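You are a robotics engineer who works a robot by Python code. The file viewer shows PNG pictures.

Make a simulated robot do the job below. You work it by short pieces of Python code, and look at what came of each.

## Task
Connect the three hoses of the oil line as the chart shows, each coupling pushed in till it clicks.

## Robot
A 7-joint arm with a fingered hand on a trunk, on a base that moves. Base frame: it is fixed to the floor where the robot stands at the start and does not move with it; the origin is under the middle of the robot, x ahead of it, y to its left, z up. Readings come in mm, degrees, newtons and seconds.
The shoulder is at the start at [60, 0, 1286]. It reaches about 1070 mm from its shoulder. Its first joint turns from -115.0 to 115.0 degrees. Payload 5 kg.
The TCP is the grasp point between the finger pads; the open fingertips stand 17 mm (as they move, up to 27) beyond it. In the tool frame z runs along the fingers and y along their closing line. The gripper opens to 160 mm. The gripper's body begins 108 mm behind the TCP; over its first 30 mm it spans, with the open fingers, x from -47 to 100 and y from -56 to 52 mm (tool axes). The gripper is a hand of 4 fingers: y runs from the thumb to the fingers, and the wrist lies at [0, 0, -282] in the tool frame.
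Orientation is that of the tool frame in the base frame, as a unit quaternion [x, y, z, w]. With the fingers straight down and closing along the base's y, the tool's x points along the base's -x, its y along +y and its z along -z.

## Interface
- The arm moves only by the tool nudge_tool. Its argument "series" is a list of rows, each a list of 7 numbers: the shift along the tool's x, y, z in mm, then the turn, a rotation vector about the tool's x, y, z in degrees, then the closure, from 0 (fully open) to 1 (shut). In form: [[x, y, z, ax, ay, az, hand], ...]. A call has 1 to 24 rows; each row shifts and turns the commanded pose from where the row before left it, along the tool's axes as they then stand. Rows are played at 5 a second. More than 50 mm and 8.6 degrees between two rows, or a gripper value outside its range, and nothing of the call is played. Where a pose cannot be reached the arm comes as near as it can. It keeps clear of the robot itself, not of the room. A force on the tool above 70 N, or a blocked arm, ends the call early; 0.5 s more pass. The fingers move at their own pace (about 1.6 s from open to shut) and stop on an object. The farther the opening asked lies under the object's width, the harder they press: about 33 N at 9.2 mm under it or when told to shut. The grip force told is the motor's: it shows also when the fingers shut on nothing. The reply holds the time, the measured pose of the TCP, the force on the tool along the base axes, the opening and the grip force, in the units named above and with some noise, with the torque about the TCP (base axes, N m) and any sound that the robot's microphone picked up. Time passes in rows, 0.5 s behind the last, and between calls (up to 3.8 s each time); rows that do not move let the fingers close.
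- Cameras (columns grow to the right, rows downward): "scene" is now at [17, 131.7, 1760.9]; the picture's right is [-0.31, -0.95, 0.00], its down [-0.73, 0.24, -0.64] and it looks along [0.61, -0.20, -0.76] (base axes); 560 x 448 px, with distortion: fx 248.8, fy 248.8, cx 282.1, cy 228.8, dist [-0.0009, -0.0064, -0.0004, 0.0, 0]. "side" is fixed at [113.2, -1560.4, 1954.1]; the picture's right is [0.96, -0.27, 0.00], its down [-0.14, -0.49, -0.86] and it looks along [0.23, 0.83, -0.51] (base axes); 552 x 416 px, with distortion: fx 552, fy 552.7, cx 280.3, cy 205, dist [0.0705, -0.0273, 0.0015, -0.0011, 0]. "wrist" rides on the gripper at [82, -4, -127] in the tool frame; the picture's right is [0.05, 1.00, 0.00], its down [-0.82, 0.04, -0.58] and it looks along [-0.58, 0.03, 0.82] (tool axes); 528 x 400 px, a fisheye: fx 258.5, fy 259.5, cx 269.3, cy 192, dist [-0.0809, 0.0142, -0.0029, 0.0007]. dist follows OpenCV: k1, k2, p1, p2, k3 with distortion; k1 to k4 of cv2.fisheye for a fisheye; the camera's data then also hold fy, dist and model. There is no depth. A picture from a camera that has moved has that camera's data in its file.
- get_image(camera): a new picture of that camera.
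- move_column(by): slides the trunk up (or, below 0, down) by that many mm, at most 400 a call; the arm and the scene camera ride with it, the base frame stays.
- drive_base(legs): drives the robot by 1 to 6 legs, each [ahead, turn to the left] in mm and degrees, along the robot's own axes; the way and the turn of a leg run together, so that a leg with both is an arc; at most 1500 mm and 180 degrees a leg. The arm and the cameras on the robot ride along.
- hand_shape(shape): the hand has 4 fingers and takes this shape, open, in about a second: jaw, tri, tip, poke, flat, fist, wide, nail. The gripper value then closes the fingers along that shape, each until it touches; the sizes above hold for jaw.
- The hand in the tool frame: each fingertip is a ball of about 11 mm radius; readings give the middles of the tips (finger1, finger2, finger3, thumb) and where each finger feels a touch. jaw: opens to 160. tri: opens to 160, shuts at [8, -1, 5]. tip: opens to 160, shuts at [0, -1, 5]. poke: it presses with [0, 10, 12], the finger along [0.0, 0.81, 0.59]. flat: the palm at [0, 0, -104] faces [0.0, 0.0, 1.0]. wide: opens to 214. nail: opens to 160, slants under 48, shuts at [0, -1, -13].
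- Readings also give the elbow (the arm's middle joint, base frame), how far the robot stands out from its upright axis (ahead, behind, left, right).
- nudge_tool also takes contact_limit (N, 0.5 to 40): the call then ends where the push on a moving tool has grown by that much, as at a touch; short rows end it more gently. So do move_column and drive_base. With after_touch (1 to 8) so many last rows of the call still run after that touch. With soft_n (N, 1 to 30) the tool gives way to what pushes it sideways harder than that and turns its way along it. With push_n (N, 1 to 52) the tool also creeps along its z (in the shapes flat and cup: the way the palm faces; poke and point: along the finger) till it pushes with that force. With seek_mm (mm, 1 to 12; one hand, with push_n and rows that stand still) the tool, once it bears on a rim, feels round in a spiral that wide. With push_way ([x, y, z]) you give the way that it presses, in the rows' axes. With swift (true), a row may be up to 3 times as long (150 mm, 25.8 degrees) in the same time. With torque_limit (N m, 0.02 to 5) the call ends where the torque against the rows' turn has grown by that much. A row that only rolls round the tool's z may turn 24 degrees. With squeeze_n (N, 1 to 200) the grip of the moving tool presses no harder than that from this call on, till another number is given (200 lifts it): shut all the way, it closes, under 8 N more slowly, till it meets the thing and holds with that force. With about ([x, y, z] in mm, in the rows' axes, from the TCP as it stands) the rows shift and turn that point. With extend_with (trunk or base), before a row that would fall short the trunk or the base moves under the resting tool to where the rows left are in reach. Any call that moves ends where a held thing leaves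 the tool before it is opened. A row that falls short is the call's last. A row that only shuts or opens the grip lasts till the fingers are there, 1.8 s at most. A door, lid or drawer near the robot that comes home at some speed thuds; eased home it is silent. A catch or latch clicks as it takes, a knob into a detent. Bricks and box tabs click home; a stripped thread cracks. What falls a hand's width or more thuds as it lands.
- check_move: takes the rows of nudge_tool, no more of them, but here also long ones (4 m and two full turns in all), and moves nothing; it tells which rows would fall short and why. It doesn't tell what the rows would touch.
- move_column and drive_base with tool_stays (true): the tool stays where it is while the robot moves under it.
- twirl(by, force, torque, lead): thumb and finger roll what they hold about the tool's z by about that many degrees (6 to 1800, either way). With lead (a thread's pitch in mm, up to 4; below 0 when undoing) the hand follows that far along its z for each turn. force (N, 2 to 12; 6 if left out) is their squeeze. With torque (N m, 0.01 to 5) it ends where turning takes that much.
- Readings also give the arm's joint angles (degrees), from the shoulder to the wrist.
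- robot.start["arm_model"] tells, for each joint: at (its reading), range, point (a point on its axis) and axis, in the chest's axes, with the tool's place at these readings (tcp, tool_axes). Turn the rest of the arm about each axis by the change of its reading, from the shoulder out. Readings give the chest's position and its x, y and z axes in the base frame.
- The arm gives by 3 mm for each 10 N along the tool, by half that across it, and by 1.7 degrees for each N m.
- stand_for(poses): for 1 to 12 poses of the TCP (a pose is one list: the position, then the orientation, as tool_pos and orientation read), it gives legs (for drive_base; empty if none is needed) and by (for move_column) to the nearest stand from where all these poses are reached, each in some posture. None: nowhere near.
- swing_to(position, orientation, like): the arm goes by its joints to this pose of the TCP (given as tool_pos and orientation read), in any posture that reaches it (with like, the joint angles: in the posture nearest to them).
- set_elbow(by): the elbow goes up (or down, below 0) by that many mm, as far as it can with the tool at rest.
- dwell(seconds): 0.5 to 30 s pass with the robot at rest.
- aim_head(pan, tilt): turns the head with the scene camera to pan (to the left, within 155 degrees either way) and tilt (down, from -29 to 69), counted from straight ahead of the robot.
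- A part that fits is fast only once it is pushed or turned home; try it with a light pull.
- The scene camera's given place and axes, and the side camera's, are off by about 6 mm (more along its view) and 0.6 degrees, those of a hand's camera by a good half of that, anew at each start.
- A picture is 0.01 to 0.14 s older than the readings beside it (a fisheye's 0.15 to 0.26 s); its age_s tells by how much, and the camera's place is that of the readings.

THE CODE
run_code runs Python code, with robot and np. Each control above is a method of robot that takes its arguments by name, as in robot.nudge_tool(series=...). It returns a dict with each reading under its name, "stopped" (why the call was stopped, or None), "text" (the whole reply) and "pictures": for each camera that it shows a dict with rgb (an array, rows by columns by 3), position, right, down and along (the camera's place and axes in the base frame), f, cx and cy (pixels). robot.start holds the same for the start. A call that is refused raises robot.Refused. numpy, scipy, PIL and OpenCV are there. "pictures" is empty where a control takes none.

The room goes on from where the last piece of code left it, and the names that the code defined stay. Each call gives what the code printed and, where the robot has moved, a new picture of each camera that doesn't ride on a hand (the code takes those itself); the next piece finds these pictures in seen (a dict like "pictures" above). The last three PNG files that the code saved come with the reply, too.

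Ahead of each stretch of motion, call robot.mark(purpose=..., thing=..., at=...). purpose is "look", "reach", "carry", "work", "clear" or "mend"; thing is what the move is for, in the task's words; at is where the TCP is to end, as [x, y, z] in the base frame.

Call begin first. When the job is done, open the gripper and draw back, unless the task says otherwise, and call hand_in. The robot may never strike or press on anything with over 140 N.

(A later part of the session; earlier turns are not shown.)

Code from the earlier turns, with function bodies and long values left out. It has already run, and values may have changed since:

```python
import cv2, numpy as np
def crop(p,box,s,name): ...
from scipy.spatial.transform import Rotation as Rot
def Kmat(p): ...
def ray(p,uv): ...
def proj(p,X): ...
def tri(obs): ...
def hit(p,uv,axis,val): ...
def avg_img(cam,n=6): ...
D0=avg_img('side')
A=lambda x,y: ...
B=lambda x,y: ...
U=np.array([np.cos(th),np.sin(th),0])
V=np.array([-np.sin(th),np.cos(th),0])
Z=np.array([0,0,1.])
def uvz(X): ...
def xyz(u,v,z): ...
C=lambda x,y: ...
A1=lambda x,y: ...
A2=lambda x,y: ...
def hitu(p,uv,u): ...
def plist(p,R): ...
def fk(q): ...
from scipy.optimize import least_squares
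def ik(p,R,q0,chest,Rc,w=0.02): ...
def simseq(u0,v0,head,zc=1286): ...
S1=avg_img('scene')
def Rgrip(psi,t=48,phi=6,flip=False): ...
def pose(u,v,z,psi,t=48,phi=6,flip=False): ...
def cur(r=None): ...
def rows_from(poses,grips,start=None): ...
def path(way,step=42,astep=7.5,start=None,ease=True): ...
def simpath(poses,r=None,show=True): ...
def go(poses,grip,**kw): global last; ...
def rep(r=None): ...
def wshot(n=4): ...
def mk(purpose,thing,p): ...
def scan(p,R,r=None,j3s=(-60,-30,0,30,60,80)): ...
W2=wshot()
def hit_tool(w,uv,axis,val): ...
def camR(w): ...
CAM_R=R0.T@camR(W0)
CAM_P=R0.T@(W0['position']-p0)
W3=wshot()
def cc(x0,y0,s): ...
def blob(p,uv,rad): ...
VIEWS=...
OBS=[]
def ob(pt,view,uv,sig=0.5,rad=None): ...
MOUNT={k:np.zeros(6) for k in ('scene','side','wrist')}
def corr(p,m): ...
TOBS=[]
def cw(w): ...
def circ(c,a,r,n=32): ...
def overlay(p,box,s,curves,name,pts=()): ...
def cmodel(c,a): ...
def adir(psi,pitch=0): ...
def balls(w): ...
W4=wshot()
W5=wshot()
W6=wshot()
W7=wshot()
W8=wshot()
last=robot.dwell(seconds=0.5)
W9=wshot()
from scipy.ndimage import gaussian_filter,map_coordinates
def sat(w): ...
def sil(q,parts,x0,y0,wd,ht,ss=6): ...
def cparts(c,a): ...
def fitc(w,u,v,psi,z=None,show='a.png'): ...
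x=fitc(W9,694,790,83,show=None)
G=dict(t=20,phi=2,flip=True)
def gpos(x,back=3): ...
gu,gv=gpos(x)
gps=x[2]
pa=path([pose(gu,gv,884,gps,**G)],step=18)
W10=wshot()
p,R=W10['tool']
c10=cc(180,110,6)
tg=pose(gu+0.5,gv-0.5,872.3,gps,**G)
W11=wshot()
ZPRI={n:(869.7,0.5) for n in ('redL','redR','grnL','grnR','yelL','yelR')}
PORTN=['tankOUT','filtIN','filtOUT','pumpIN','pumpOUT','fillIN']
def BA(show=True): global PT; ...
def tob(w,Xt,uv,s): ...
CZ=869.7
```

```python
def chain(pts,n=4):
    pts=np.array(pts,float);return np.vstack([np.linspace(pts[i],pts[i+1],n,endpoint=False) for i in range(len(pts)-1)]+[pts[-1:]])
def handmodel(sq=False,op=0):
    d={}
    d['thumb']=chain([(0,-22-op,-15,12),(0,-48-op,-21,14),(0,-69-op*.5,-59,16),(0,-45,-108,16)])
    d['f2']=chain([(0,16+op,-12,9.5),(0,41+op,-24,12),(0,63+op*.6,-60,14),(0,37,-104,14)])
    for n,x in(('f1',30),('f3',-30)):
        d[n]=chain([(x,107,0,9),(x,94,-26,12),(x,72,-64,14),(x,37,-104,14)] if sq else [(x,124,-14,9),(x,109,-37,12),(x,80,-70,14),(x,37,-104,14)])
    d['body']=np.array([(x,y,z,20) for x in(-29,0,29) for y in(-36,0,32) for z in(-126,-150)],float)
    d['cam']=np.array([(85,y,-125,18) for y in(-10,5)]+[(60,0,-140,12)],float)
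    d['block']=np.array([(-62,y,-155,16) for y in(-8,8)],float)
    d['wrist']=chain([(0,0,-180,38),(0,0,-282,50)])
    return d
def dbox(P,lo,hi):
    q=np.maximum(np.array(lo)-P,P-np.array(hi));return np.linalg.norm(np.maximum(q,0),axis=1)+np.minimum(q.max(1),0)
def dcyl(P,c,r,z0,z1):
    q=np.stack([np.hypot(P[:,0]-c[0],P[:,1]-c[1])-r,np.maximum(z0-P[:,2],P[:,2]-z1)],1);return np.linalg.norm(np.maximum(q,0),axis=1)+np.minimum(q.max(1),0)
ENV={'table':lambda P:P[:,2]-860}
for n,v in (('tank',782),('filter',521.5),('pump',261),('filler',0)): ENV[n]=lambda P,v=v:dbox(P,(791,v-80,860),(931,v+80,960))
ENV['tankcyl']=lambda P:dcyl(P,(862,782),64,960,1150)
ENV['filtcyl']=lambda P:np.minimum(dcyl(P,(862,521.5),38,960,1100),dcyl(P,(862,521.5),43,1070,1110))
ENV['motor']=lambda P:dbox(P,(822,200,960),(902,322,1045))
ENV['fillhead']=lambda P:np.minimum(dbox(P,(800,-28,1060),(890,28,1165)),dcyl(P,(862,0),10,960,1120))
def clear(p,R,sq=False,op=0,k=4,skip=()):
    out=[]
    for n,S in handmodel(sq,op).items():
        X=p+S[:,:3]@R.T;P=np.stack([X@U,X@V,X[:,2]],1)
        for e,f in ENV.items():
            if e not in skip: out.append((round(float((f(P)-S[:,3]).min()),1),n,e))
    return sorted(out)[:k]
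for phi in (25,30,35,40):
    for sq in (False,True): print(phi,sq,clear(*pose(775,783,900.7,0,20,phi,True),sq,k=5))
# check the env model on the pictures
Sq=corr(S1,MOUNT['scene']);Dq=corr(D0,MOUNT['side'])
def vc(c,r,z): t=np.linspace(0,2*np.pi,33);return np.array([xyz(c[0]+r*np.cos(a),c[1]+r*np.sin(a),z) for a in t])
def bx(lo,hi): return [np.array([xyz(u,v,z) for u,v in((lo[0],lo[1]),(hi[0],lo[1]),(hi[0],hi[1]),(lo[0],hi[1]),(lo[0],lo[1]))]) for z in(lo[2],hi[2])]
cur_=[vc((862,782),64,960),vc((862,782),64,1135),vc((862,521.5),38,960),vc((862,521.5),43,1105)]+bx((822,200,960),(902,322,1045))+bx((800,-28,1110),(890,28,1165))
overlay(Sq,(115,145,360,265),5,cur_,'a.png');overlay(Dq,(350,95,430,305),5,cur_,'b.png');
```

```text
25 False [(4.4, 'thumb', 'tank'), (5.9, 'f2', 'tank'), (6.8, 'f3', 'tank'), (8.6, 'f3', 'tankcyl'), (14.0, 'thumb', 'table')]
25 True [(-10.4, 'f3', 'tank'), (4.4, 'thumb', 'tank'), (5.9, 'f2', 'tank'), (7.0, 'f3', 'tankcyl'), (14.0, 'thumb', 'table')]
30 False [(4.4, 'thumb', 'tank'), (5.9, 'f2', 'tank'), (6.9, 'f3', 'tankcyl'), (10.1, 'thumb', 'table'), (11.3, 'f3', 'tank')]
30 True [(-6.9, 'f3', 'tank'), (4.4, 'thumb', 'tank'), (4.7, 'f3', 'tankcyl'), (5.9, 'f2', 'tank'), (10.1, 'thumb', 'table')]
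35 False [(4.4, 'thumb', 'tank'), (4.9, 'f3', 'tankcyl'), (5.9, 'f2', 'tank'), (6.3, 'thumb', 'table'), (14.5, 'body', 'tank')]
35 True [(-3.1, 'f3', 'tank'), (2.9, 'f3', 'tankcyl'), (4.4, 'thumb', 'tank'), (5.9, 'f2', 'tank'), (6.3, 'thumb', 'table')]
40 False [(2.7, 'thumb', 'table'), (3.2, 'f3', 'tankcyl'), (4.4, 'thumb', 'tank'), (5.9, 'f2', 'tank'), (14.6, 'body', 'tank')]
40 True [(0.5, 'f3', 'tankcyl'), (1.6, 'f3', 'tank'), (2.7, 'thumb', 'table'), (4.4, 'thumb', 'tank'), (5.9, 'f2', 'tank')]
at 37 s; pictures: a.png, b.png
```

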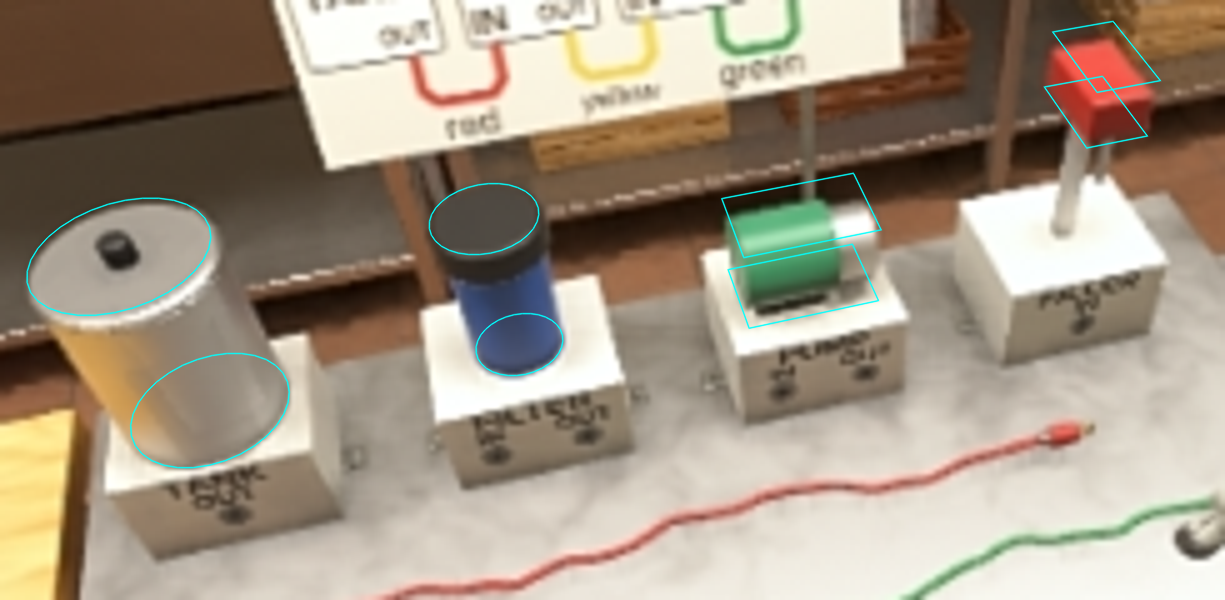

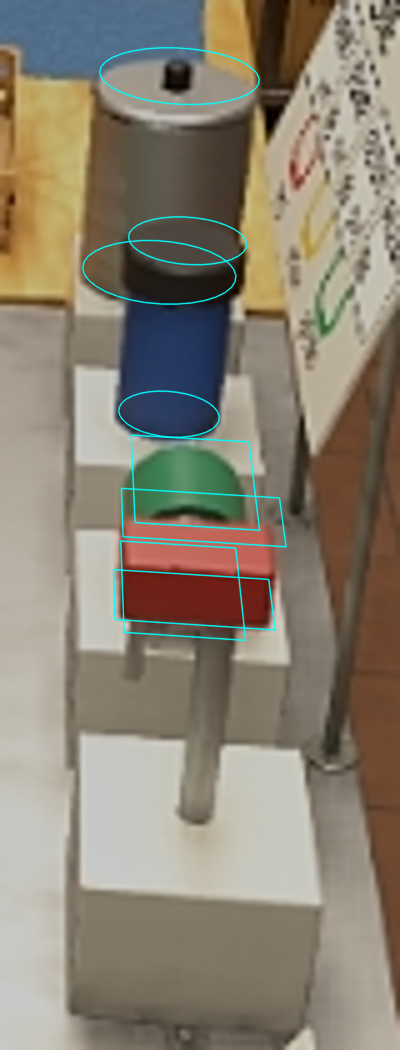

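```python
mk('carry','red hose, left coupling to TANK OUT',pose(775,783,900.7,0,20,28,True)[0])
p,R=cur()
lift=[(p+Z*dz,R) for dz in (4,11,19)]
way=[pose(700,785,906,55,20,10,True),pose(738,783,903,0,20,28,True)]
pa=lift+path(way,astep=6.5,start=lift[-1]);print(len(pa))
print(min(clear(*a,k=1,skip=('table',)) for a in pa))
chk=robot.check_move(series=rows_from(pa,[1]*len(pa)))['text'];print(chk)
simpath(pa)
```

```text
18
[(16.6, 'thumb', 'tank')]
every row is in reach
fingertips at the last pose, as now bent (base frame): [[1002.0, 553.0, 954.0], [990.0, 450.0, 910.0], [1050.0, 521.0, 971.0], [976.0, 418.0, 894.0]]
0 [691.1 790.8 864.7] [  -9.8   77.1   37.6   64.1  -41.    43.5 -141.2] 0.0 [ 469.4  441.6 1342.7]
1 [691.1 790.8 871.7] [  -9.4   76.5   38.2   64.6  -41.7   44.  -140.8] 0.0 [ 469.3  439.4 1347. ]
2 [691.1 790.8 879.7] [  -9.    75.8   38.8   65.2  -42.4   44.5 -140.4] 0.0 [ 469.1  437.1 1351.9]
3 [691.9 790.8 881. ] [  -8.9   75.7   38.8   65.5  -42.3   44.1 -137.8] 0.0 [ 469.1  436.  1353. ]
4 [693.8 790.9 884.3] [  -8.8   75.    38.3   66.1  -41.1   42.9 -131.7] 0.0 [ 468.5  435.4 1357.3]
5 [695.7 790.9 887.6] [  -8.9   74.3   37.5   66.8  -39.7   41.7 -125.6] 0.0 [ 467.6  435.5 1362. ]
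6 [697.6 790.9 890.8] [  -9.1   73.5   36.6   67.5  -38.1   40.4 -119.6] 0.0 [ 466.4  436.1 1366.9]
7 [700.2 790.9 893.3] [  -9.3   72.7   35.7   68.3  -36.4   38.6 -113.6] 0.0 [ 465.3  436.3 1371.5]
8 [704.  790.9 894.2] [  -9.2   72.1   34.8   69.4  -34.5   35.9 -107.7] 0.0 [ 464.8  435.  1375.1]
9 [708.6 790.8 894.1] [  -9.    71.6   33.9   70.7  -32.3   32.4 -101.7] 0.0 [ 464.4  433.6 1378.2]
10 [713.2 790.7 893.9] [ -9.2  71.   32.7  72.  -29.9  28.8 -95.7] 0.0 [ 463.5  433.5 1381.7]
11 [717.8 790.6 893.8] [ -9.6  70.4  31.2  73.2 -27.4  25.2 -89.7] 0.0 [ 462.2  435.  1385.4]
12 [722.4 790.5 893.7] [-10.2  69.7  29.5  74.3 -24.6  21.6 -83.8] 0.0 [ 460.3  438.1 1389.3]
13 [727.  790.4 893.5] [-11.2  69.   27.5  75.3 -21.6  18.1 -77.9] 0.0 [ 457.9  442.9 1393.3]
14 [731.7 790.3 893.4] [-12.5  68.3  25.4  76.3 -18.2  14.8 -72.1] 0.0 [ 454.9  449.3 1397.2]
15 [736.3 790.2 893.2] [-14.   67.6  23.   77.  -14.6  11.6 -66.5] 0.0 [ 451.4  457.2 1400.9]
16 [740.9 790.1 893.1] [-15.8  67.   20.4  77.7 -10.8   8.7 -61.1] 0.0 [ 447.2  466.5 1404.1]
17 [742.7 790.1 893.1] [-16.6  66.8  19.3  77.9  -9.2   7.6 -58.9] 0.0 [ 445.4  470.5 1405.3]
at 37 s; pictures: scene, side
```

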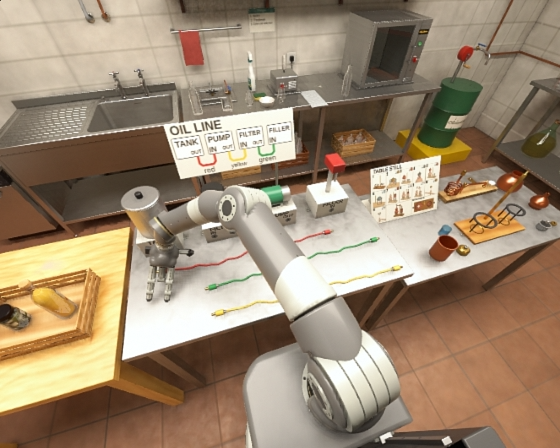

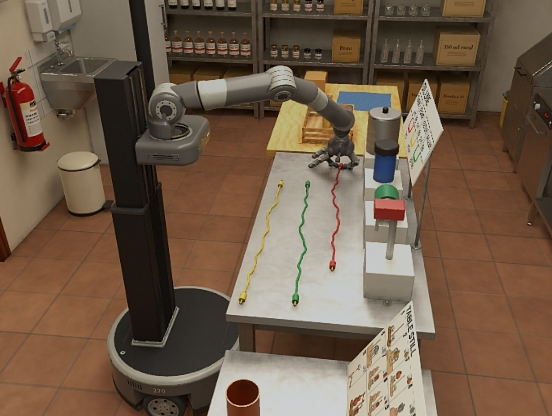

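```python
go(pa[:3],1.0);rep()
W12=wshot();overlay(cw(W12),(180,110,360,250),6,balls(W12),'a.png')
if last['stopped'] is None and last['width']>13.5:
    go(pa[3:],1.0);rep()
    W13=wshot();crop(W13,(0,0,528,400),2,'b.png')
    overlay(cw(W13),(200,140,340,280),7,[circ(PT['tankOUT'],U,13),circ(PT['tankOUT'],U,5)],'c.png')
```

```text
t 38.5 stopped None | pinch [691.9 784.5 889.6] F(uvz) [-0.   0.6 -0.6] w 12.5 gf 8.5
  tips [[30.3, 104.9, -0.2], [-0.5, 14.2, -11.9], [-29.9, 107.2, -1.2], [0.0, -21.0, -13.8]] q [-9.7, 75.1, 37.1, 65.8, -40.2, 43.6, -140.9]
   wrist_torque: [0.01, -0.01, 0.01]
   touch: [-, [-0.5, 6.5, -11.6], -, [0.0, -11.4, -12.2]]
   joints allow a turn about the tool's z of: [360.0, -40.0]
at 38 s; pictures: scene, side, a.png
```

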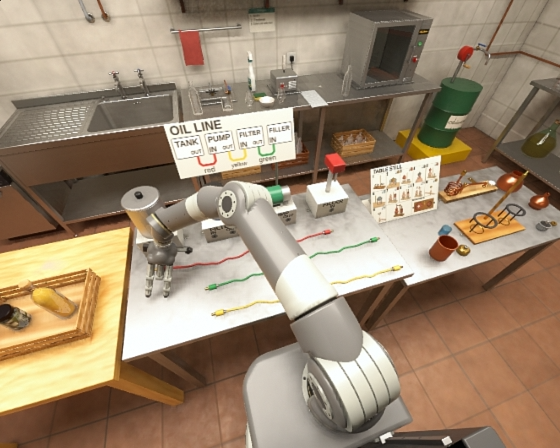

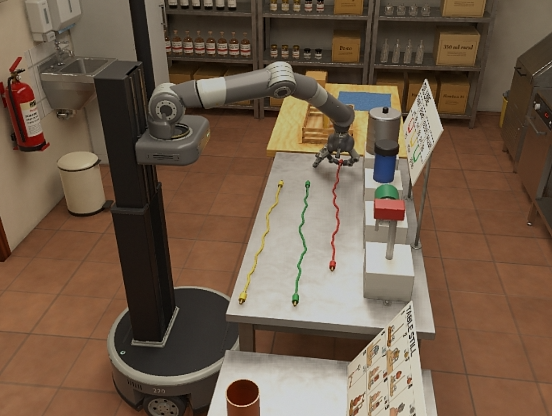

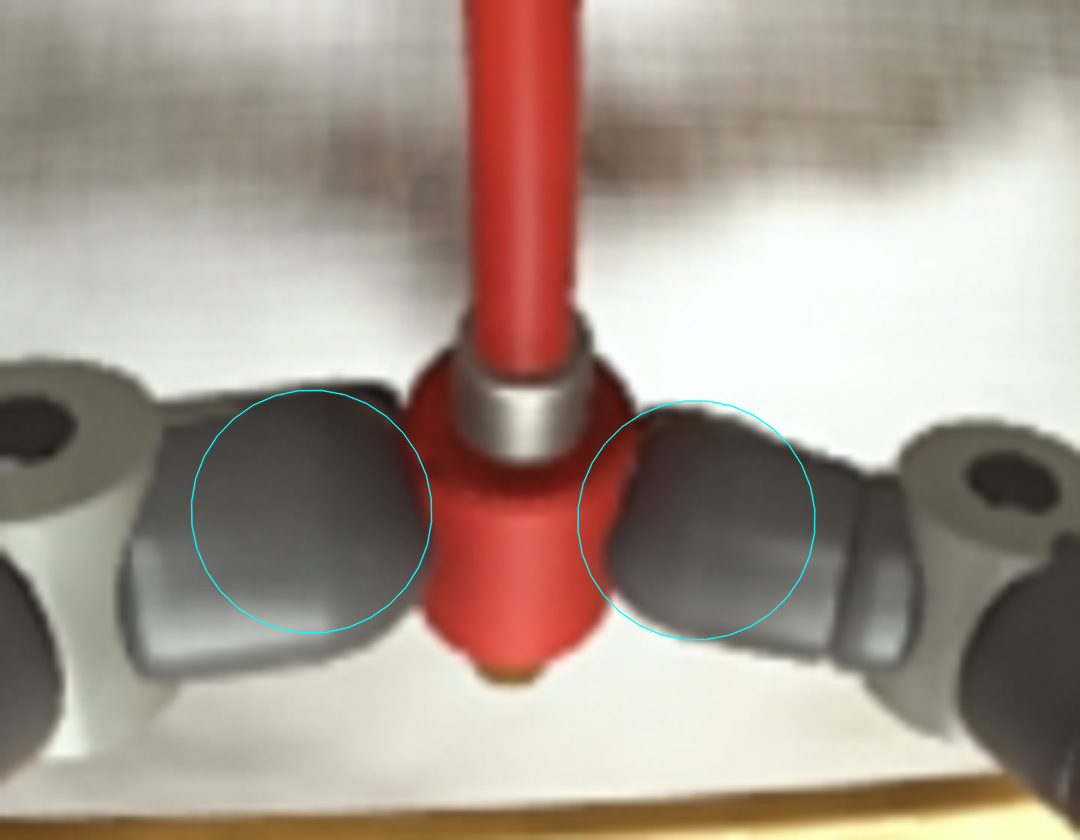

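```python
last=robot.dwell(seconds=0.5);rep()
W12=wshot();overlay(cw(W12),(180,110,360,250),6,balls(W12),'a.png');crop(W12,(0,0,528,400),2,'b.png')
for n,uv,x in [('f1 DIP',(0,0),40)]: pass
```

```text
t 39.0 stopped None | pinch [693.1 785.8 891.4] F(uvz) [ 0.2 -0.  -0.1] w 13.0 gf 16.6
  tips [[30.3, 97.2, 3.1], [-0.5, 14.2, -11.9], [-29.9, 107.2, -1.2], [-0.6, -21.8, -14.3]] q [-9.7, 75.2, 37.2, 65.5, -40.2, 44.0, -141.1]
   mean force: [-0.21, 0.41, 0.59]
   wrist_torque: [0.03, 0.1, -0.01]
   touch: [[33.4, 97.1, 11.7], [0.1, 5.9, -11.4], -, [0.6, -11.0, -14.2]]
at 39 s; pictures: scene, side, a.png, b.png
```

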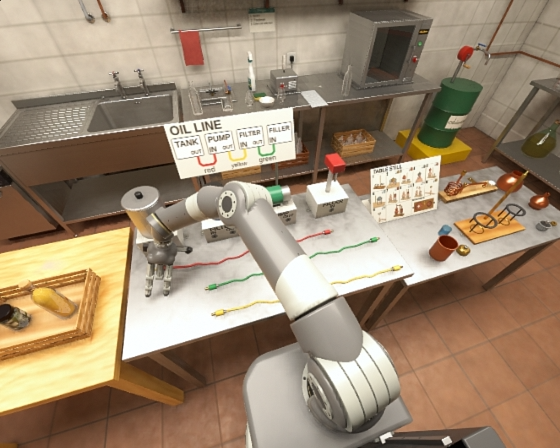

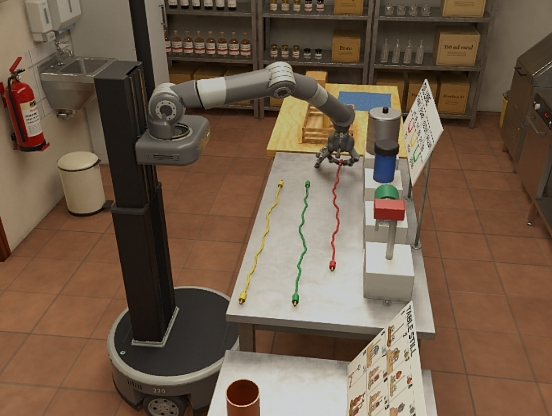

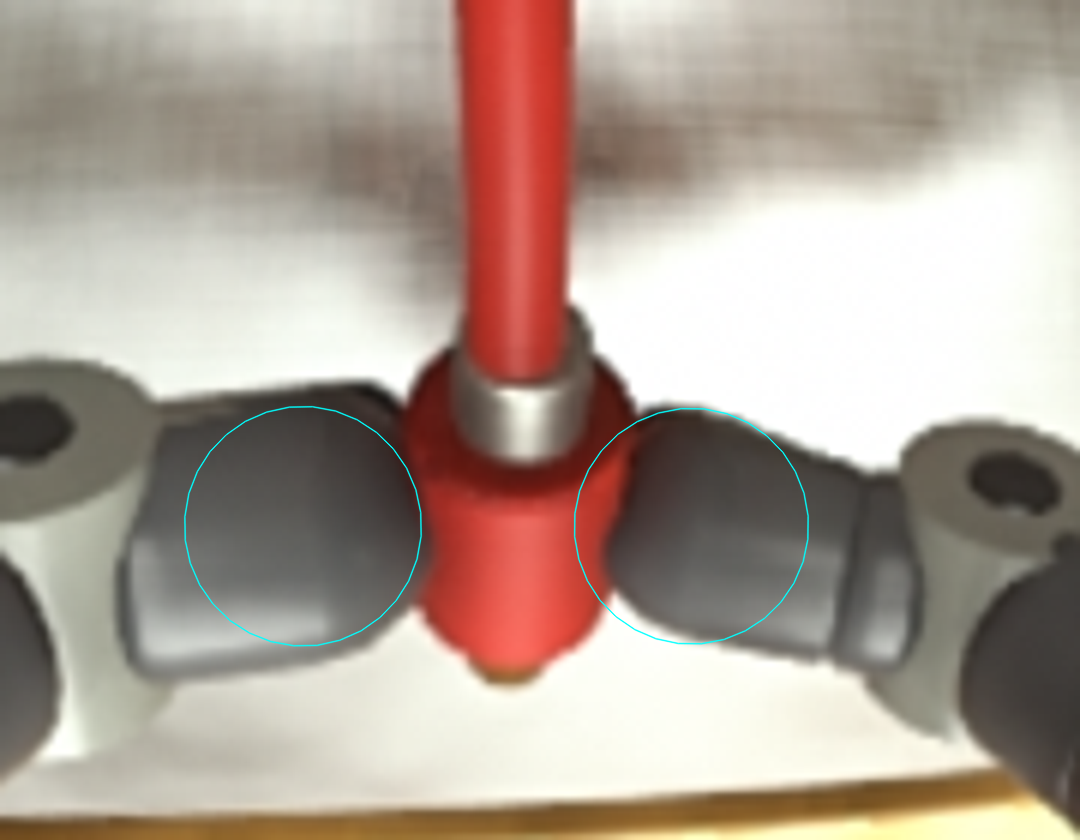

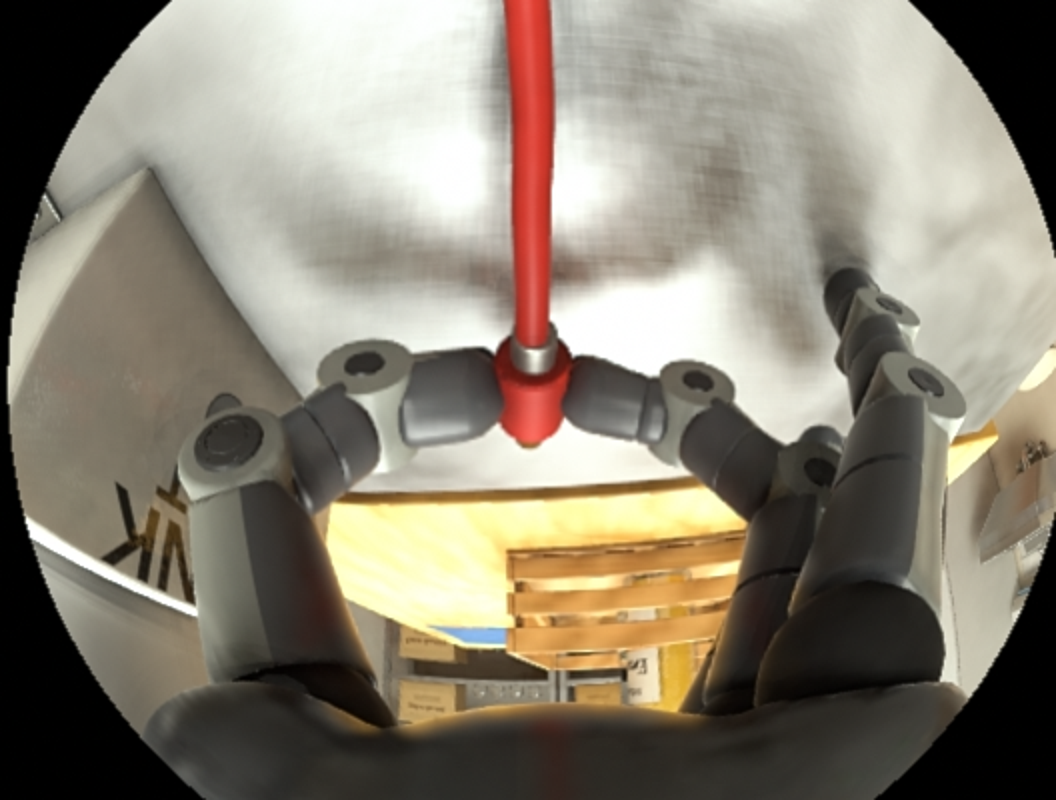

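```python
way=[pose(698,785,912,58,20,10,True),pose(726,783,905,0,20,30,True)]
pa=path(way,astep=6.5);print(len(pa))
go(pa,1.0);rep()
W13=wshot();crop(W13,(0,0,528,400),2,'b.png')
overlay(cw(W13),(200,140,340,280),7,[circ(PT['tankOUT'],U,13),circ(PT['tankOUT'],U,5)],'c.png');
```

```text
15
t 42.5 stopped None | pinch [724.  782.9 903.5] F(uvz) [-0.4  0.   0.1] w 12.0 gf 9.3
  tips [[30.8, 93.0, 4.6], [-0.5, 14.2, -11.9], [-29.9, 107.2, -1.2], [-0.6, -21.8, -14.3]] q [-15.0, 65.8, 20.9, 81.9, -3.7, 3.5, -62.8]
   wrist_torque: [-0.02, -0.01, 0.0]
   touch: [-, [-0.2, 8.4, -12.0], -, [0.8, -11.1, -13.0]]
   joints allow a turn about the tool's z of: [310.0, -170.0]
at 43 s; pictures: scene, side, b.png, c.png
```

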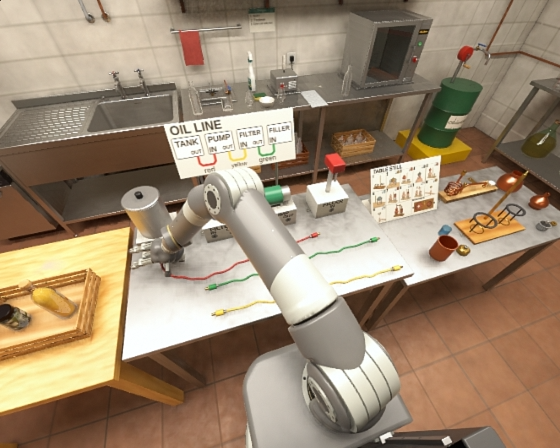

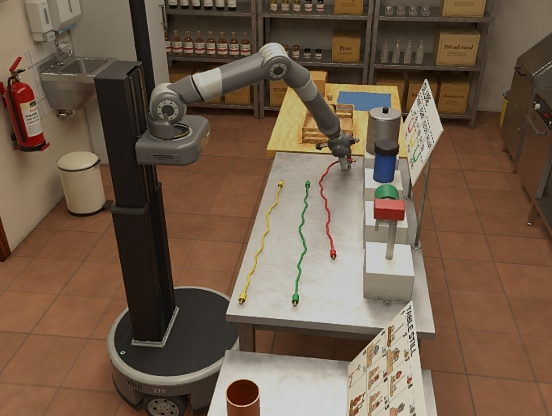

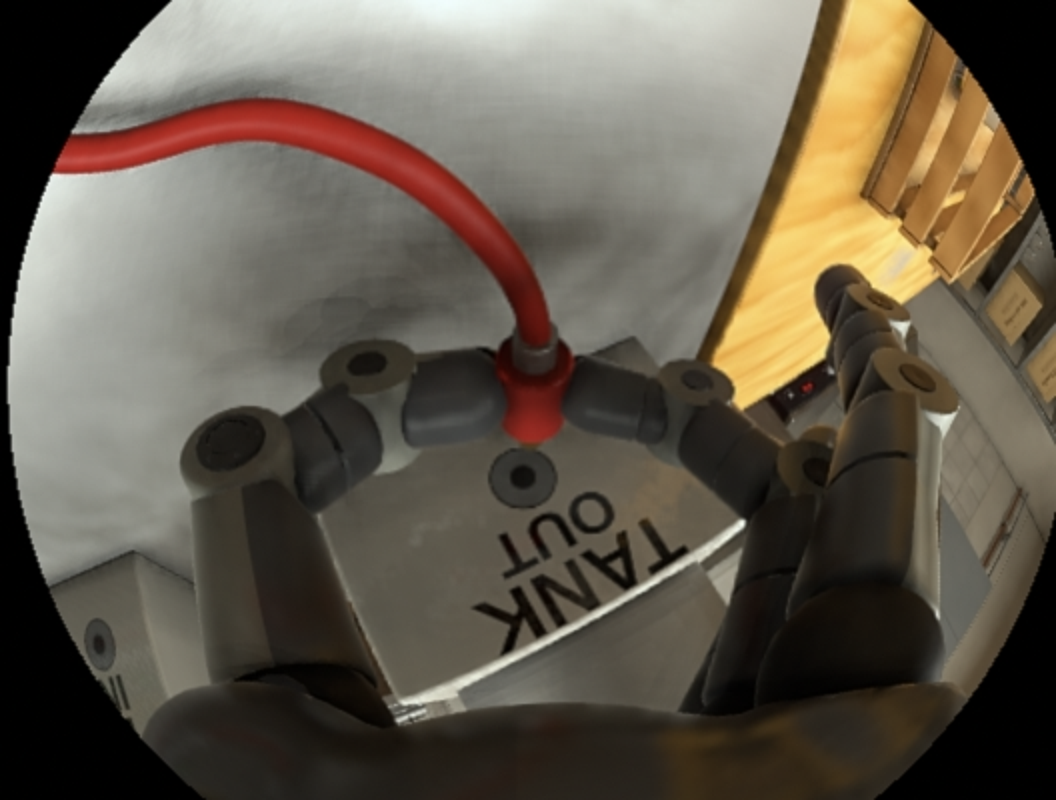

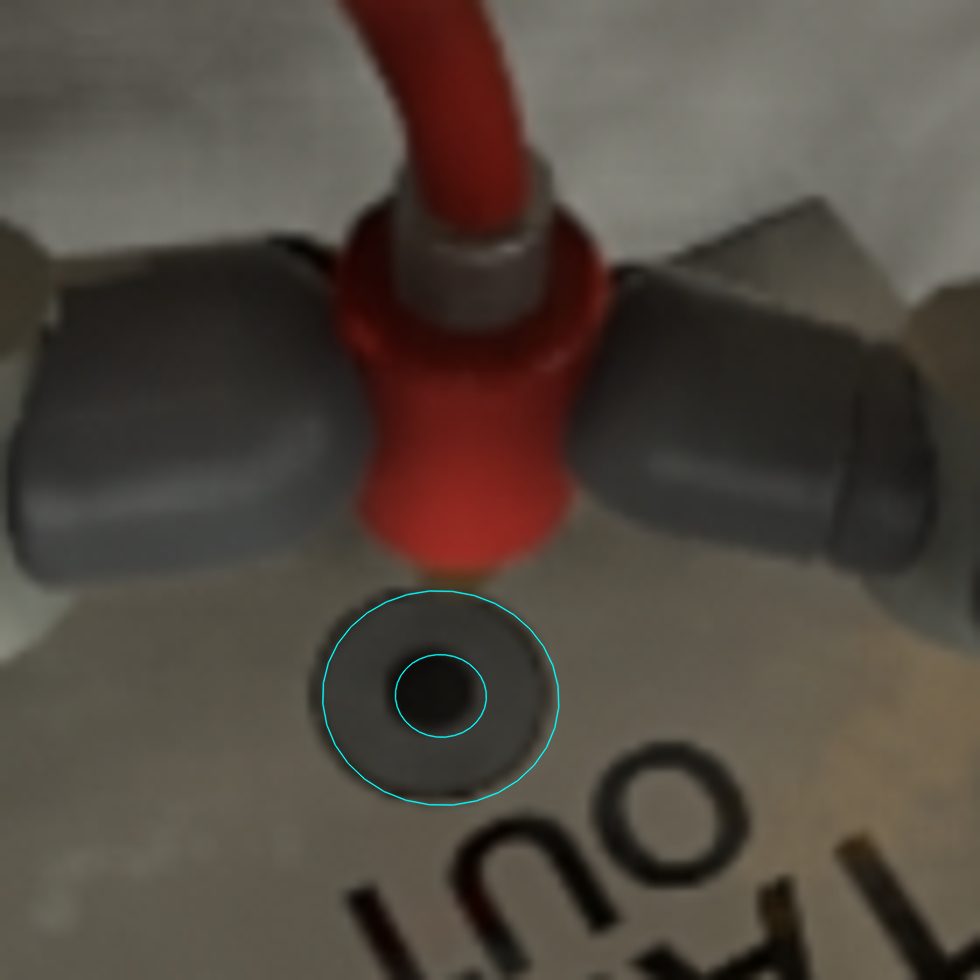

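```python
def fit_port(w,X0,show=None):
    q=cw(w);g=w['rgb'].astype(float).mean(2);X=np.array(X0,float)
    # rectify the face plane and take the dark hole's centroid
    for _ in range(3):
        s=np.arange(-9,9.01,.25);vv,zz=np.meshgrid(s,s);uv=proj(q,X+vv.reshape(-1,1)*V+zz.reshape(-1,1)*Z)
        I=map_coordinates(g,[uv[:,1],uv[:,0]],order=1).reshape(vv.shape);rr=np.hypot(vv,zz)
        ring=np.median(I[(rr>7)&(rr<9)]);lo=I[rr<4].min();wt=np.clip((ring-0.25*(ring-lo)-I)/(0.5*(ring-lo)),0,1)*(rr<8.5)
        X=X+(wt*vv).sum()/wt.sum()*V+(wt*zz).sum()/wt.sum()*Z
    return X,proj(q,X)
def addport(name,vn,w,sig=0.3):
    X,uv=fit_port(w,PT[name]);VIEWS[vn]=(w,'wrist');ob(name,vn,uv,sig);print(name,'seen at',uvz(X))
addport('tankOUT','W13',W13);ob('filtIN','W13',C(99,645),0.6)
BA()
x10=fitc(W10,694,789,82,show=None);print(x10)
def toolpose(w):
    Rm=camR(w)@CAM_R.T;return w['position']-Rm@CAM_P,Rm
def to_tool(w,c,a): p,R=toolpose(w);return R.T@(c-p),R.T@a
def from_tool(w,c,a): p,R=toolpose(w);return p+R@c,R@a
def show_held(w,ct,at,name,box=(215,145,325,255),s=9,extra=()):
    c,a=from_tool(w,ct,at);overlay(cw(w),box,s,cmodel(c,a)+list(extra),name)
ct,at=to_tool(W11,xyz(x10[0],x10[1],CZ),adir(x10[2]));print(ct,np.round(at,3).tolist())
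show_held(W11,ct,at,'a.png')
W13b=dict(W13);W13b['rgb']=np.clip(W13['rgb']*2.0,0,255).astype(np.uint8)
show_held(W13b,ct,at,'b.png')
```

```text
tankOUT seen at [791.3 782.4 899.4]
cost 30.2644660090003 272
{'scene': [2.05, 1.07, 1.17, -0.04, 0.21, 0.1], 'side': [-0.71, 2.23, -1.5, -0.28, -0.23, 0.01], 'wrist': [0.15, -1.95, 0.52, -0.09, 0.06, 0.09]}
fillIN [790.3   0.1 900.3] [('S0', 0.1), ('S1', 0.2), ('W1', 0.4), ('W0', 0.1)]
filtIN [790.7 561.5 900.4] [('S0', 0.2), ('S1', 0.2), ('W2', 0.1), ('W13', 0.1)]
filtOUT [791.  481.7 900.7] [('S0', 0.3), ('S1', 0.2), ('W1', 0.3), ('W2', 0.3)]
pumpIN [790.6 301.1 900.4] [('S0', 0.1), ('S1', 0.2), ('W1', 0.2)]
pumpOUT [790.6 220.7 900.4] [('W0', 0.2), ('S0', 0.2), ('S1', 0.1), ('W1', 0.1)]
tankOUT [790.7 783.  900.4] [('S0', 0.1), ('S1', 0.2), ('W3', 0.1), ('W9', 0.1), ('W13', 0.1)]
[693.7 787.4  82. ]
[-0.3 -2.9 -7.3] [-0.939, 0.009, 0.345]
at 43 s; pictures: a.png, b.png
```

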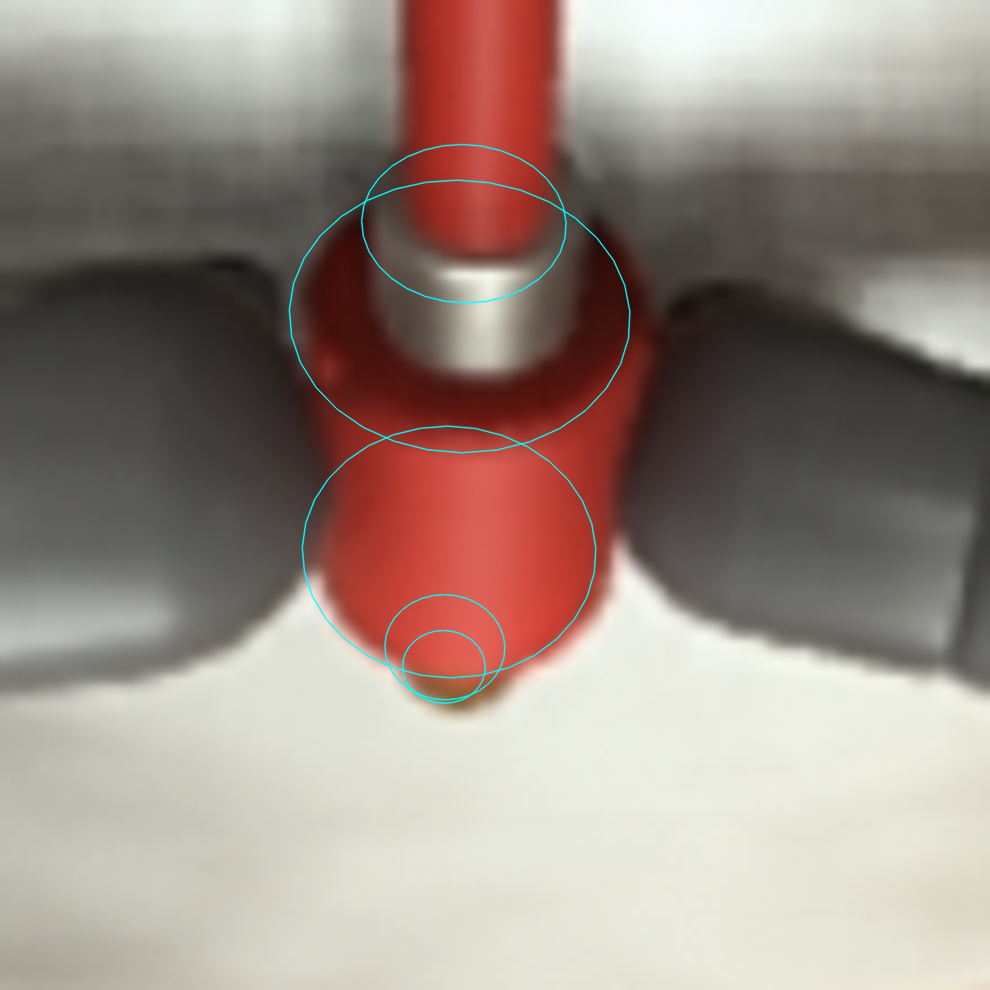

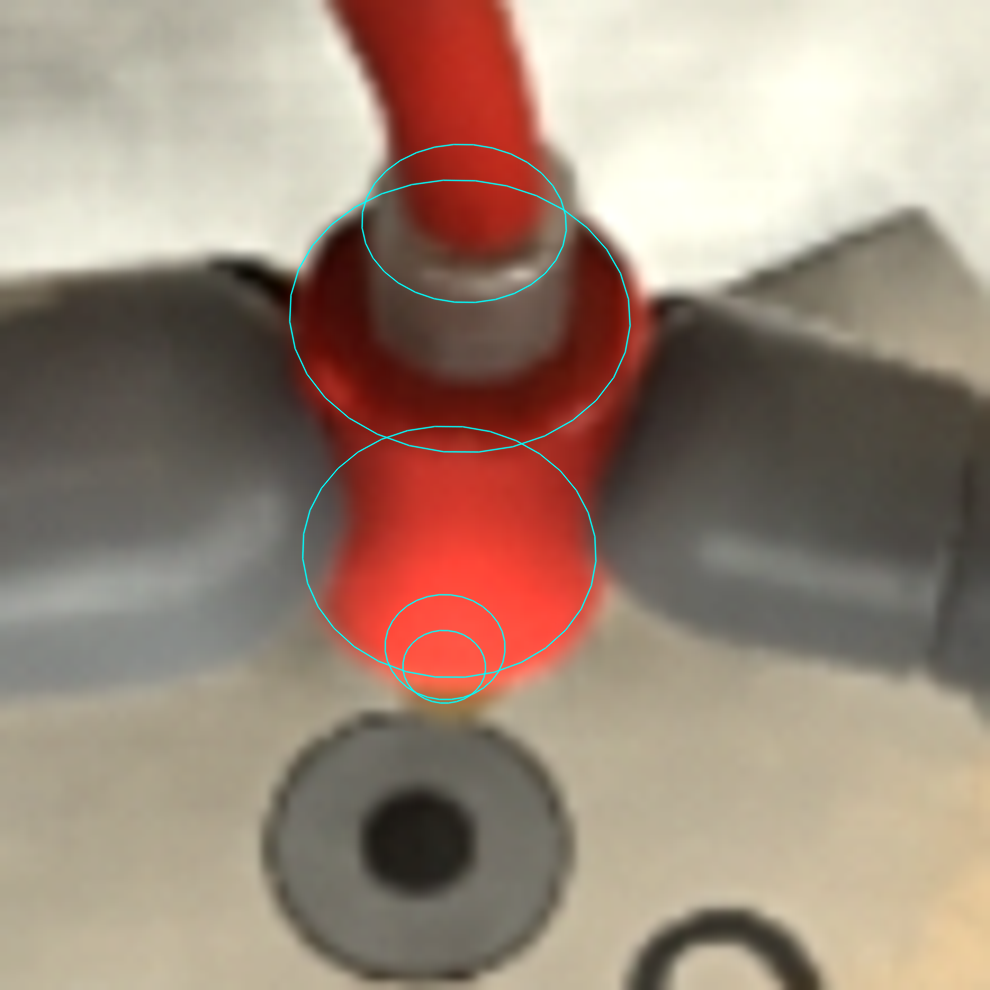

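```python
for n,w in [('W2',W2),('W3',W3),('W4',W4),('W5',W5),('W6',W6),('W7',W7),('W8',W8),('W9',W9),('W10',W10),('W11',W11),('W12',W12),('W13',W13)]:
    p,R=w['tool'];r=w['r'];a,b,_=fk(np.array(r['joint angles']));Rc=np.array(r['chest axes']).T;pf=Rc@a+r['chest position']
    print(n,R.T@(w['position']-p),np.round(np.degrees(Rot.from_matrix((R.T@camR(w))@CAM_R.T).as_rotvec()),2).tolist(),'fk-read',uvz(pf-p),'chest',r['chest position'],r['trunk travel left (down, up)'])
for i in range(4):
    w=robot.get_image(camera='wrist')['pictures']['wrist'];print(w['position'].tolist(),w['along'].tolist())
print(robot.check_move(series=[[0,0,0,0,0,0,1]])['text'])
```

```text
W2 [  81.7   -5.3 -128.5] [0.16, 0.0, -0.04] fk-read [-1.  -0.  -0.4] chest [167.3, 302.9, 1285.2] [-895.0, 95.0]
W3 [  82.    -4.1 -126.2] [0.16, 0.02, 0.05] fk-read [ 0.4 -0.4 -0.8] chest [168.0, 303.2, 1287.1] [-895.0, 95.0]
W4 [  83.2   -5.6 -126.7] [0.03, -0.04, 0.11] fk-read [ 0.8  0.  -0.2] chest [167.8, 303.0, 1287.1] [-896.0, 94.0]
W5 [  82.8   -4.9 -128.3] [-0.16, 0.05, 0.0] fk-read [-1.4  0.   0.4] chest [166.4, 303.4, 1287.6] [-896.0, 94.0]
W6 [  82.4   -3.5 -127.7] [0.02, 0.06, 0.09] fk-read [-1.8 -0.5  0.5] chest [166.5, 303.4, 1287.4] [-896.0, 94.0]
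W7 [  83.    -3.3 -127.1] [0.03, -0.1, -0.01] fk-read [0.7 0.6 0.6] chest [167.7, 303.2, 1287.4] [-896.0, 94.0]
W8 [  81.5   -5.6 -127.4] [-0.1, 0.06, -0.1] fk-read [0.3 1.5 0.4] chest [168.7, 303.6, 1287.4] [-896.0, 94.0]
W9 [  82.4   -3.9 -128.7] [0.03, -0.15, 0.05] fk-read [-0.8 -0.6  0.8] chest [167.2, 302.3, 1287.1] [-896.0, 94.0]
W10 [  82.7   -3.  -127.6] [0.07, -0.09, 0.16] fk-read [-0.6 -1.2  1. ] chest [167.0, 302.2, 1287.1] [-896.0, 94.0]
W11 [  82.2   -4.5 -128.4] [0.02, 0.05, 0.14] fk-read [ 0.1 -2.3 -0. ] chest [167.1, 302.2, 1287.1] [-896.0, 94.0]
W12 [  83.3   -4.1 -129.3] [-0.0, -0.02, -0.05] fk-read [-2.  -1.2 -0.5] chest [167.1, 302.3, 1287.1] [-896.0, 94.0]
W13 [  79.5   -5.  -128. ] [0.01, -0.02, -0.15] fk-read [ 0.4 -0.8  0.9] chest [167.3, 302.4, 1287.1] [-896.0, 94.0]
[849.0, 445.5, 971.7] [0.8787, -0.0322, -0.4763]
[849.0, 445.5, 971.7] [0.8787, -0.0322, -0.4763]
[849.0, 445.5, 971.7] [0.8787, -0.0322, -0.4763]
[849.0, 445.5, 971.7] [0.8787, -0.0322, -0.4763]
every row is in reach
fingertips at the last pose, as now bent (base frame): [[989.0, 537.0, 928.0], [978.0, 454.0, 912.0], [1038.0, 515.0, 958.0], [964.0, 424.0, 896.0]]
at 43 s; pictures: scene, side
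```

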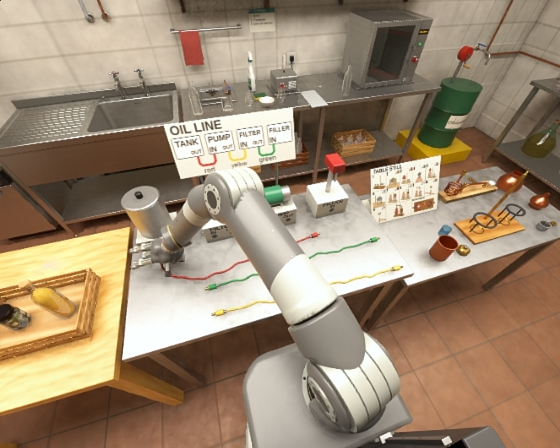

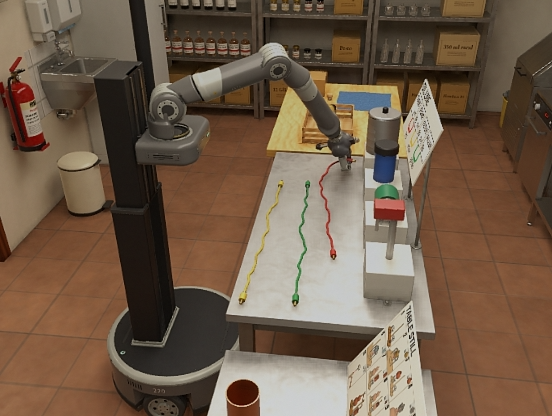

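```python
CAM_P=np.array([82.1,-4.3,-127.4])
CAM_R=Rot.from_matrix([w['tool'][1].T@camR(w) for w in (W2,W3,W4,W5,W6,W7,W8,W9,W10,W11,W12,W13)]).mean().as_matrix()
def toolpose(w):
    Rm=Rot.from_matrix(camR(w)@CAM_R.T).as_matrix();return w['position']-Rm@CAM_P,Rm
def cur(r=None):
    if r is not None: return np.array(r['tool_pos'],float),Rot.from_quat(r['orientation']).as_matrix()
    return toolpose(robot.get_image(camera='wrist')['pictures']['wrist'])
TOBS.clear()
for w in (W10,W11): w['tool']=toolpose(w)
tob(W10,[8.9,-20.6,-1.7],c10(320,380),2.0)
tob(W11,[0.2,-22,-16.2],c10(305,525),2.0);tob(W11,[-0.7,15.7,-11.7],c10(715,525),2.0)
BA()
x10=fitc(W10,694,789,82,show=None)
ct,at=to_tool(W11,xyz(x10[0],x10[1],CZ),adir(x10[2]));print(ct)
ct=ct+CAM_R@np.array([0.8,0.6,0]);print(ct)
show_held(W13b,ct,at,'b.png')
def cpose(ct,at,c,psi=0,phi=0,t=20,flip=True,pitch=0):
    R=Rgrip(psi,t,phi,flip);a=adir(psi,pitch);b=R@at;ax=np.cross(b,a)
    R=Rot.from_rotvec(ax/(np.linalg.norm(ax)+1e-12)*np.arcsin(min(1,np.linalg.norm(ax)))).as_matrix()@R
    return c-R@ct,R
def handmodel(sq=None,op=0):
    d={}
    d['thumb']=chain([(0,-22-op,-15,12),(0,-48-op,-21,14),(0,-69-op*.5,-59,16),(0,-45,-108,16)])
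    d['f2']=chain([(0,16+op,-12,9.5),(0,41+op,-24,12),(0,63+op*.6,-60,14),(0,37,-104,14)])
    sq=sq or (107,107)
    for n,x,y in(('f1',30,sq[0]),('f3',-30,sq[1])):
        da=np.arcsin(88/125.2)-np.arcsin((y-37)/125.2);c_,s_=np.cos(da),np.sin(da)
        d[n]=chain([(x,37+a*c_-b*s_,-104+a*s_+b*c_,r) for a,b,r in((88,89,9),(74,65,11.5),(44,33,13.5),(0,0,14))])
    d['body']=np.array([(x,y,z,20) for x in(-29,0,29) for y in(-36,0,32) for z in(-126,-150)],float)
    d['cam']=np.array([(85,y,-125,18) for y in(-10,5)]+[(60,0,-140,12)],float)
    d['block']=np.array([(-62,y,-155,16) for y in(-8,8)],float)
    d['wrist']=chain([(0,0,-180,38),(0,0,-282,50)])
    return d
port=PT['tankOUT']
for phi in (30,35,38,41,45):
    for sq in ((93,107),(93,95)): print(phi,sq,clear(*cpose(ct,at,port-13*U,0,phi),sq,k=5))
```

```text
cost 31.04177057247307 272
{'scene': [2.03, 1.08, 1.16, -0.04, 0.21, 0.1], 'side': [-0.69, 2.21, -1.49, -0.28, -0.23, 0.0], 'wrist': [0.18, -1.86, 0.51, -0.09, 0.07, 0.1]}
fillIN [790.3   0.2 900.4] [('S0', 0.1), ('S1', 0.2), ('W1', 0.4), ('W0', 0.1)]
filtIN [790.6 561.5 900.5] [('S0', 0.2), ('S1', 0.2), ('W2', 0.1), ('W13', 0.1)]
filtOUT [791.  481.7 900.8] [('S0', 0.3), ('S1', 0.2), ('W1', 0.3), ('W2', 0.3)]
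pumpIN [790.6 301.2 900.5] [('S0', 0.1), ('S1', 0.2), ('W1', 0.2)]
pumpOUT [790.5 220.8 900.5] [('W0', 0.2), ('S0', 0.2), ('S1', 0.1), ('W1', 0.1)]
tankOUT [790.7 783.  900.5] [('S0', 0.1), ('S1', 0.2), ('W3', 0.1), ('W9', 0.1), ('W13', 0.1)]
[-0.7 -2.2 -8.7]
[-1.1 -1.4 -9. ]
30 (93, 107) [(-4.6, 'f3', 'tank'), (4.6, 'f3', 'tankcyl'), (4.6, 'thumb', 'tank'), (5.8, 'f2', 'tank'), (12.6, 'thumb', 'table')]
30 (93, 95) [(-12.6, 'f3', 'tank'), (3.2, 'f3', 'tankcyl'), (4.6, 'thumb', 'tank'), (5.8, 'f2', 'tank'), (12.6, 'thumb', 'table')]
35 (93, 107) [(-1.4, 'f3', 'tank'), (2.7, 'f3', 'tankcyl'), (4.6, 'thumb', 'tank'), (5.8, 'f2', 'tank'), (8.7, 'thumb', 'table')]
35 (93, 95) [(-12.0, 'f3', 'tank'), (1.0, 'f3', 'tankcyl'), (4.6, 'thumb', 'tank'), (5.8, 'f2', 'tank'), (8.7, 'thumb', 'table')]
38 (93, 107) [(0.9, 'f3', 'tank'), (1.2, 'f3', 'tankcyl'), (4.6, 'thumb', 'tank'), (5.8, 'f2', 'tank'), (6.4, 'thumb', 'table')]
38 (93, 95) [(-9.9, 'f3', 'tank'), (-0.4, 'f3', 'tankcyl'), (4.6, 'thumb', 'tank'), (5.8, 'f2', 'tank'), (6.4, 'thumb', 'table')]
41 (93, 107) [(-0.1, 'f3', 'tankcyl'), (3.8, 'f3', 'tank'), (4.1, 'thumb', 'table'), (4.6, 'thumb', 'tank'), (5.8, 'f2', 'tank')]
41 (93, 95) [(-9.2, 'f3', 'tank'), (-1.6, 'f3', 'tankcyl'), (4.1, 'thumb', 'table'), (4.6, 'thumb', 'tank'), (5.8, 'f2', 'tank')]
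45 (93, 107) [(-1.8, 'f3', 'tankcyl'), (1.2, 'thumb', 'table'), (4.6, 'thumb', 'tank'), (5.8, 'f2', 'tank'), (9.2, 'f3', 'tank')]
45 (93, 95) [(-4.1, 'f3', 'tank'), (-3.5, 'f3', 'tankcyl'), (1.2, 'thumb', 'table'), (4.6, 'thumb', 'tank'), (5.8, 'f2', 'tank')]
at 43 s; pictures: b.png
```

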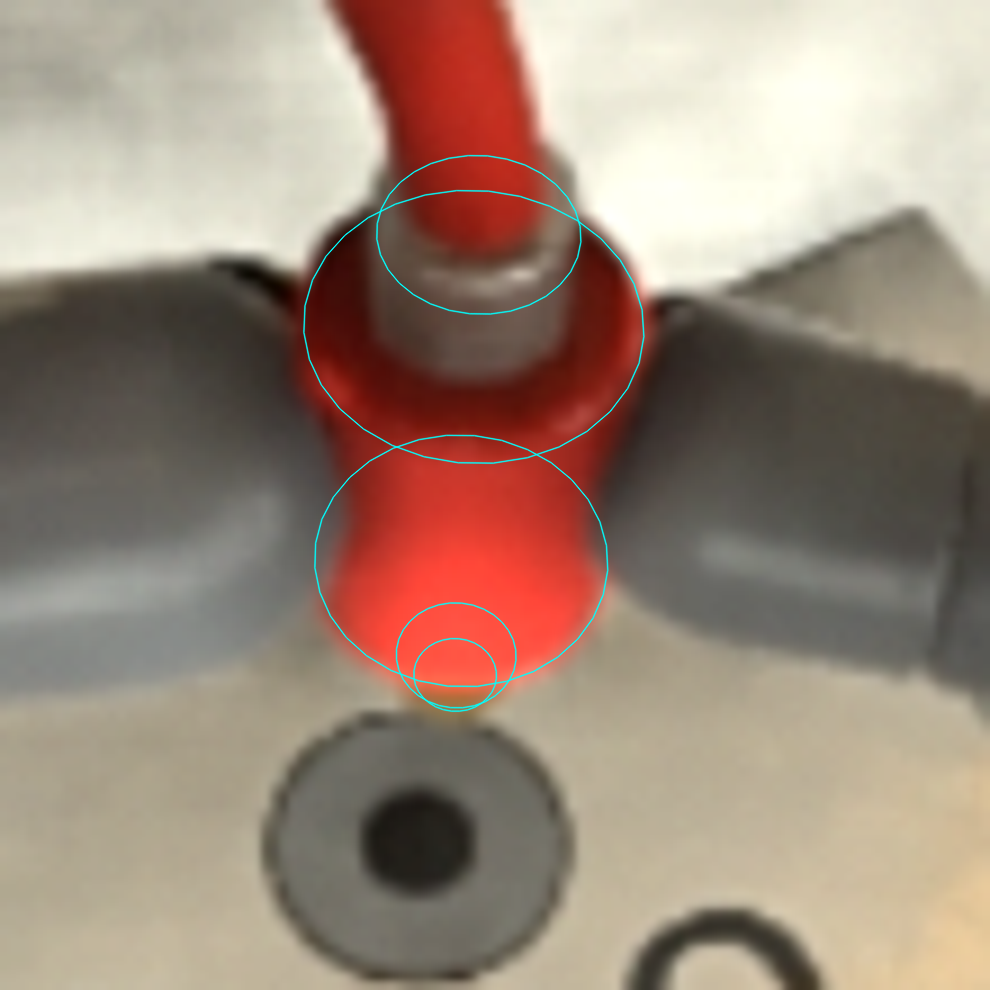

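```python
CR=10.1;CZ=870.0
ct=ct+CAM_R@np.array([-0.2,-0.4,-1.5]);print(ct)
phi=39
def cp(d,dv=0,dz=0,ph=None): return cpose(ct,at,port-d*U+dv*V+dz*Z,0,phi if ph is None else ph,T_,FL_)
T_,FL_=20,True
def crep(w=None):
    p,R=cur();c=p+R@ct;a=R@at
    print('  coupling centre rel port',uvz(c)-uvz(port),'nose',uvz(c+a*29.5)-uvz(port),'axis yaw/pitch',np.round(np.degrees([np.arcsin(a@V),np.arcsin(a[2])]),1))
pa=path([cp(48),cp(36)],step=12,astep=4);print(len(pa))
go(pa,1.0);rep();crep()
W14=wshot();W14b=dict(W14);W14b['rgb']=np.clip(W14['rgb']*1.8,0,255).astype(np.uint8)
show_held(W14b,ct,at,'a.png',extra=[circ(port,U,13),circ(port,U,5)]);crop(W14b,(0,0,528,400),2,'b.png')
```

```text
[  0.1  -1.6 -10. ]
5
t 43.9 stopped None | pinch [753.6 783.  903. ] F(uvz) [-0.3  1.3  0.2] w 12.4 gf 8.6
  tips [[29.9, 94.7, 4.8], [-0.5, 14.2, -11.9], [-29.9, 107.2, -1.2], [0.2, -20.8, -13.5]] q [-2.8, 74.0, 35.2, 77.9, -8.8, 2.9, -68.7]
   wrist_torque: [-0.02, -0.04, 0.03]
   touch: [-, [0.3, 6.5, -12.3], -, [0.7, -10.8, -12.9]]
   joints allow a turn about the tool's z of: [320.0, -160.0]
  coupling centre rel port [-35.5   1.1  -0.1] nose [-6.   1.1 -0.3] axis yaw/pitch [-0.1 -0.3]
at 44 s; pictures: scene, side, a.png, b.png
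```

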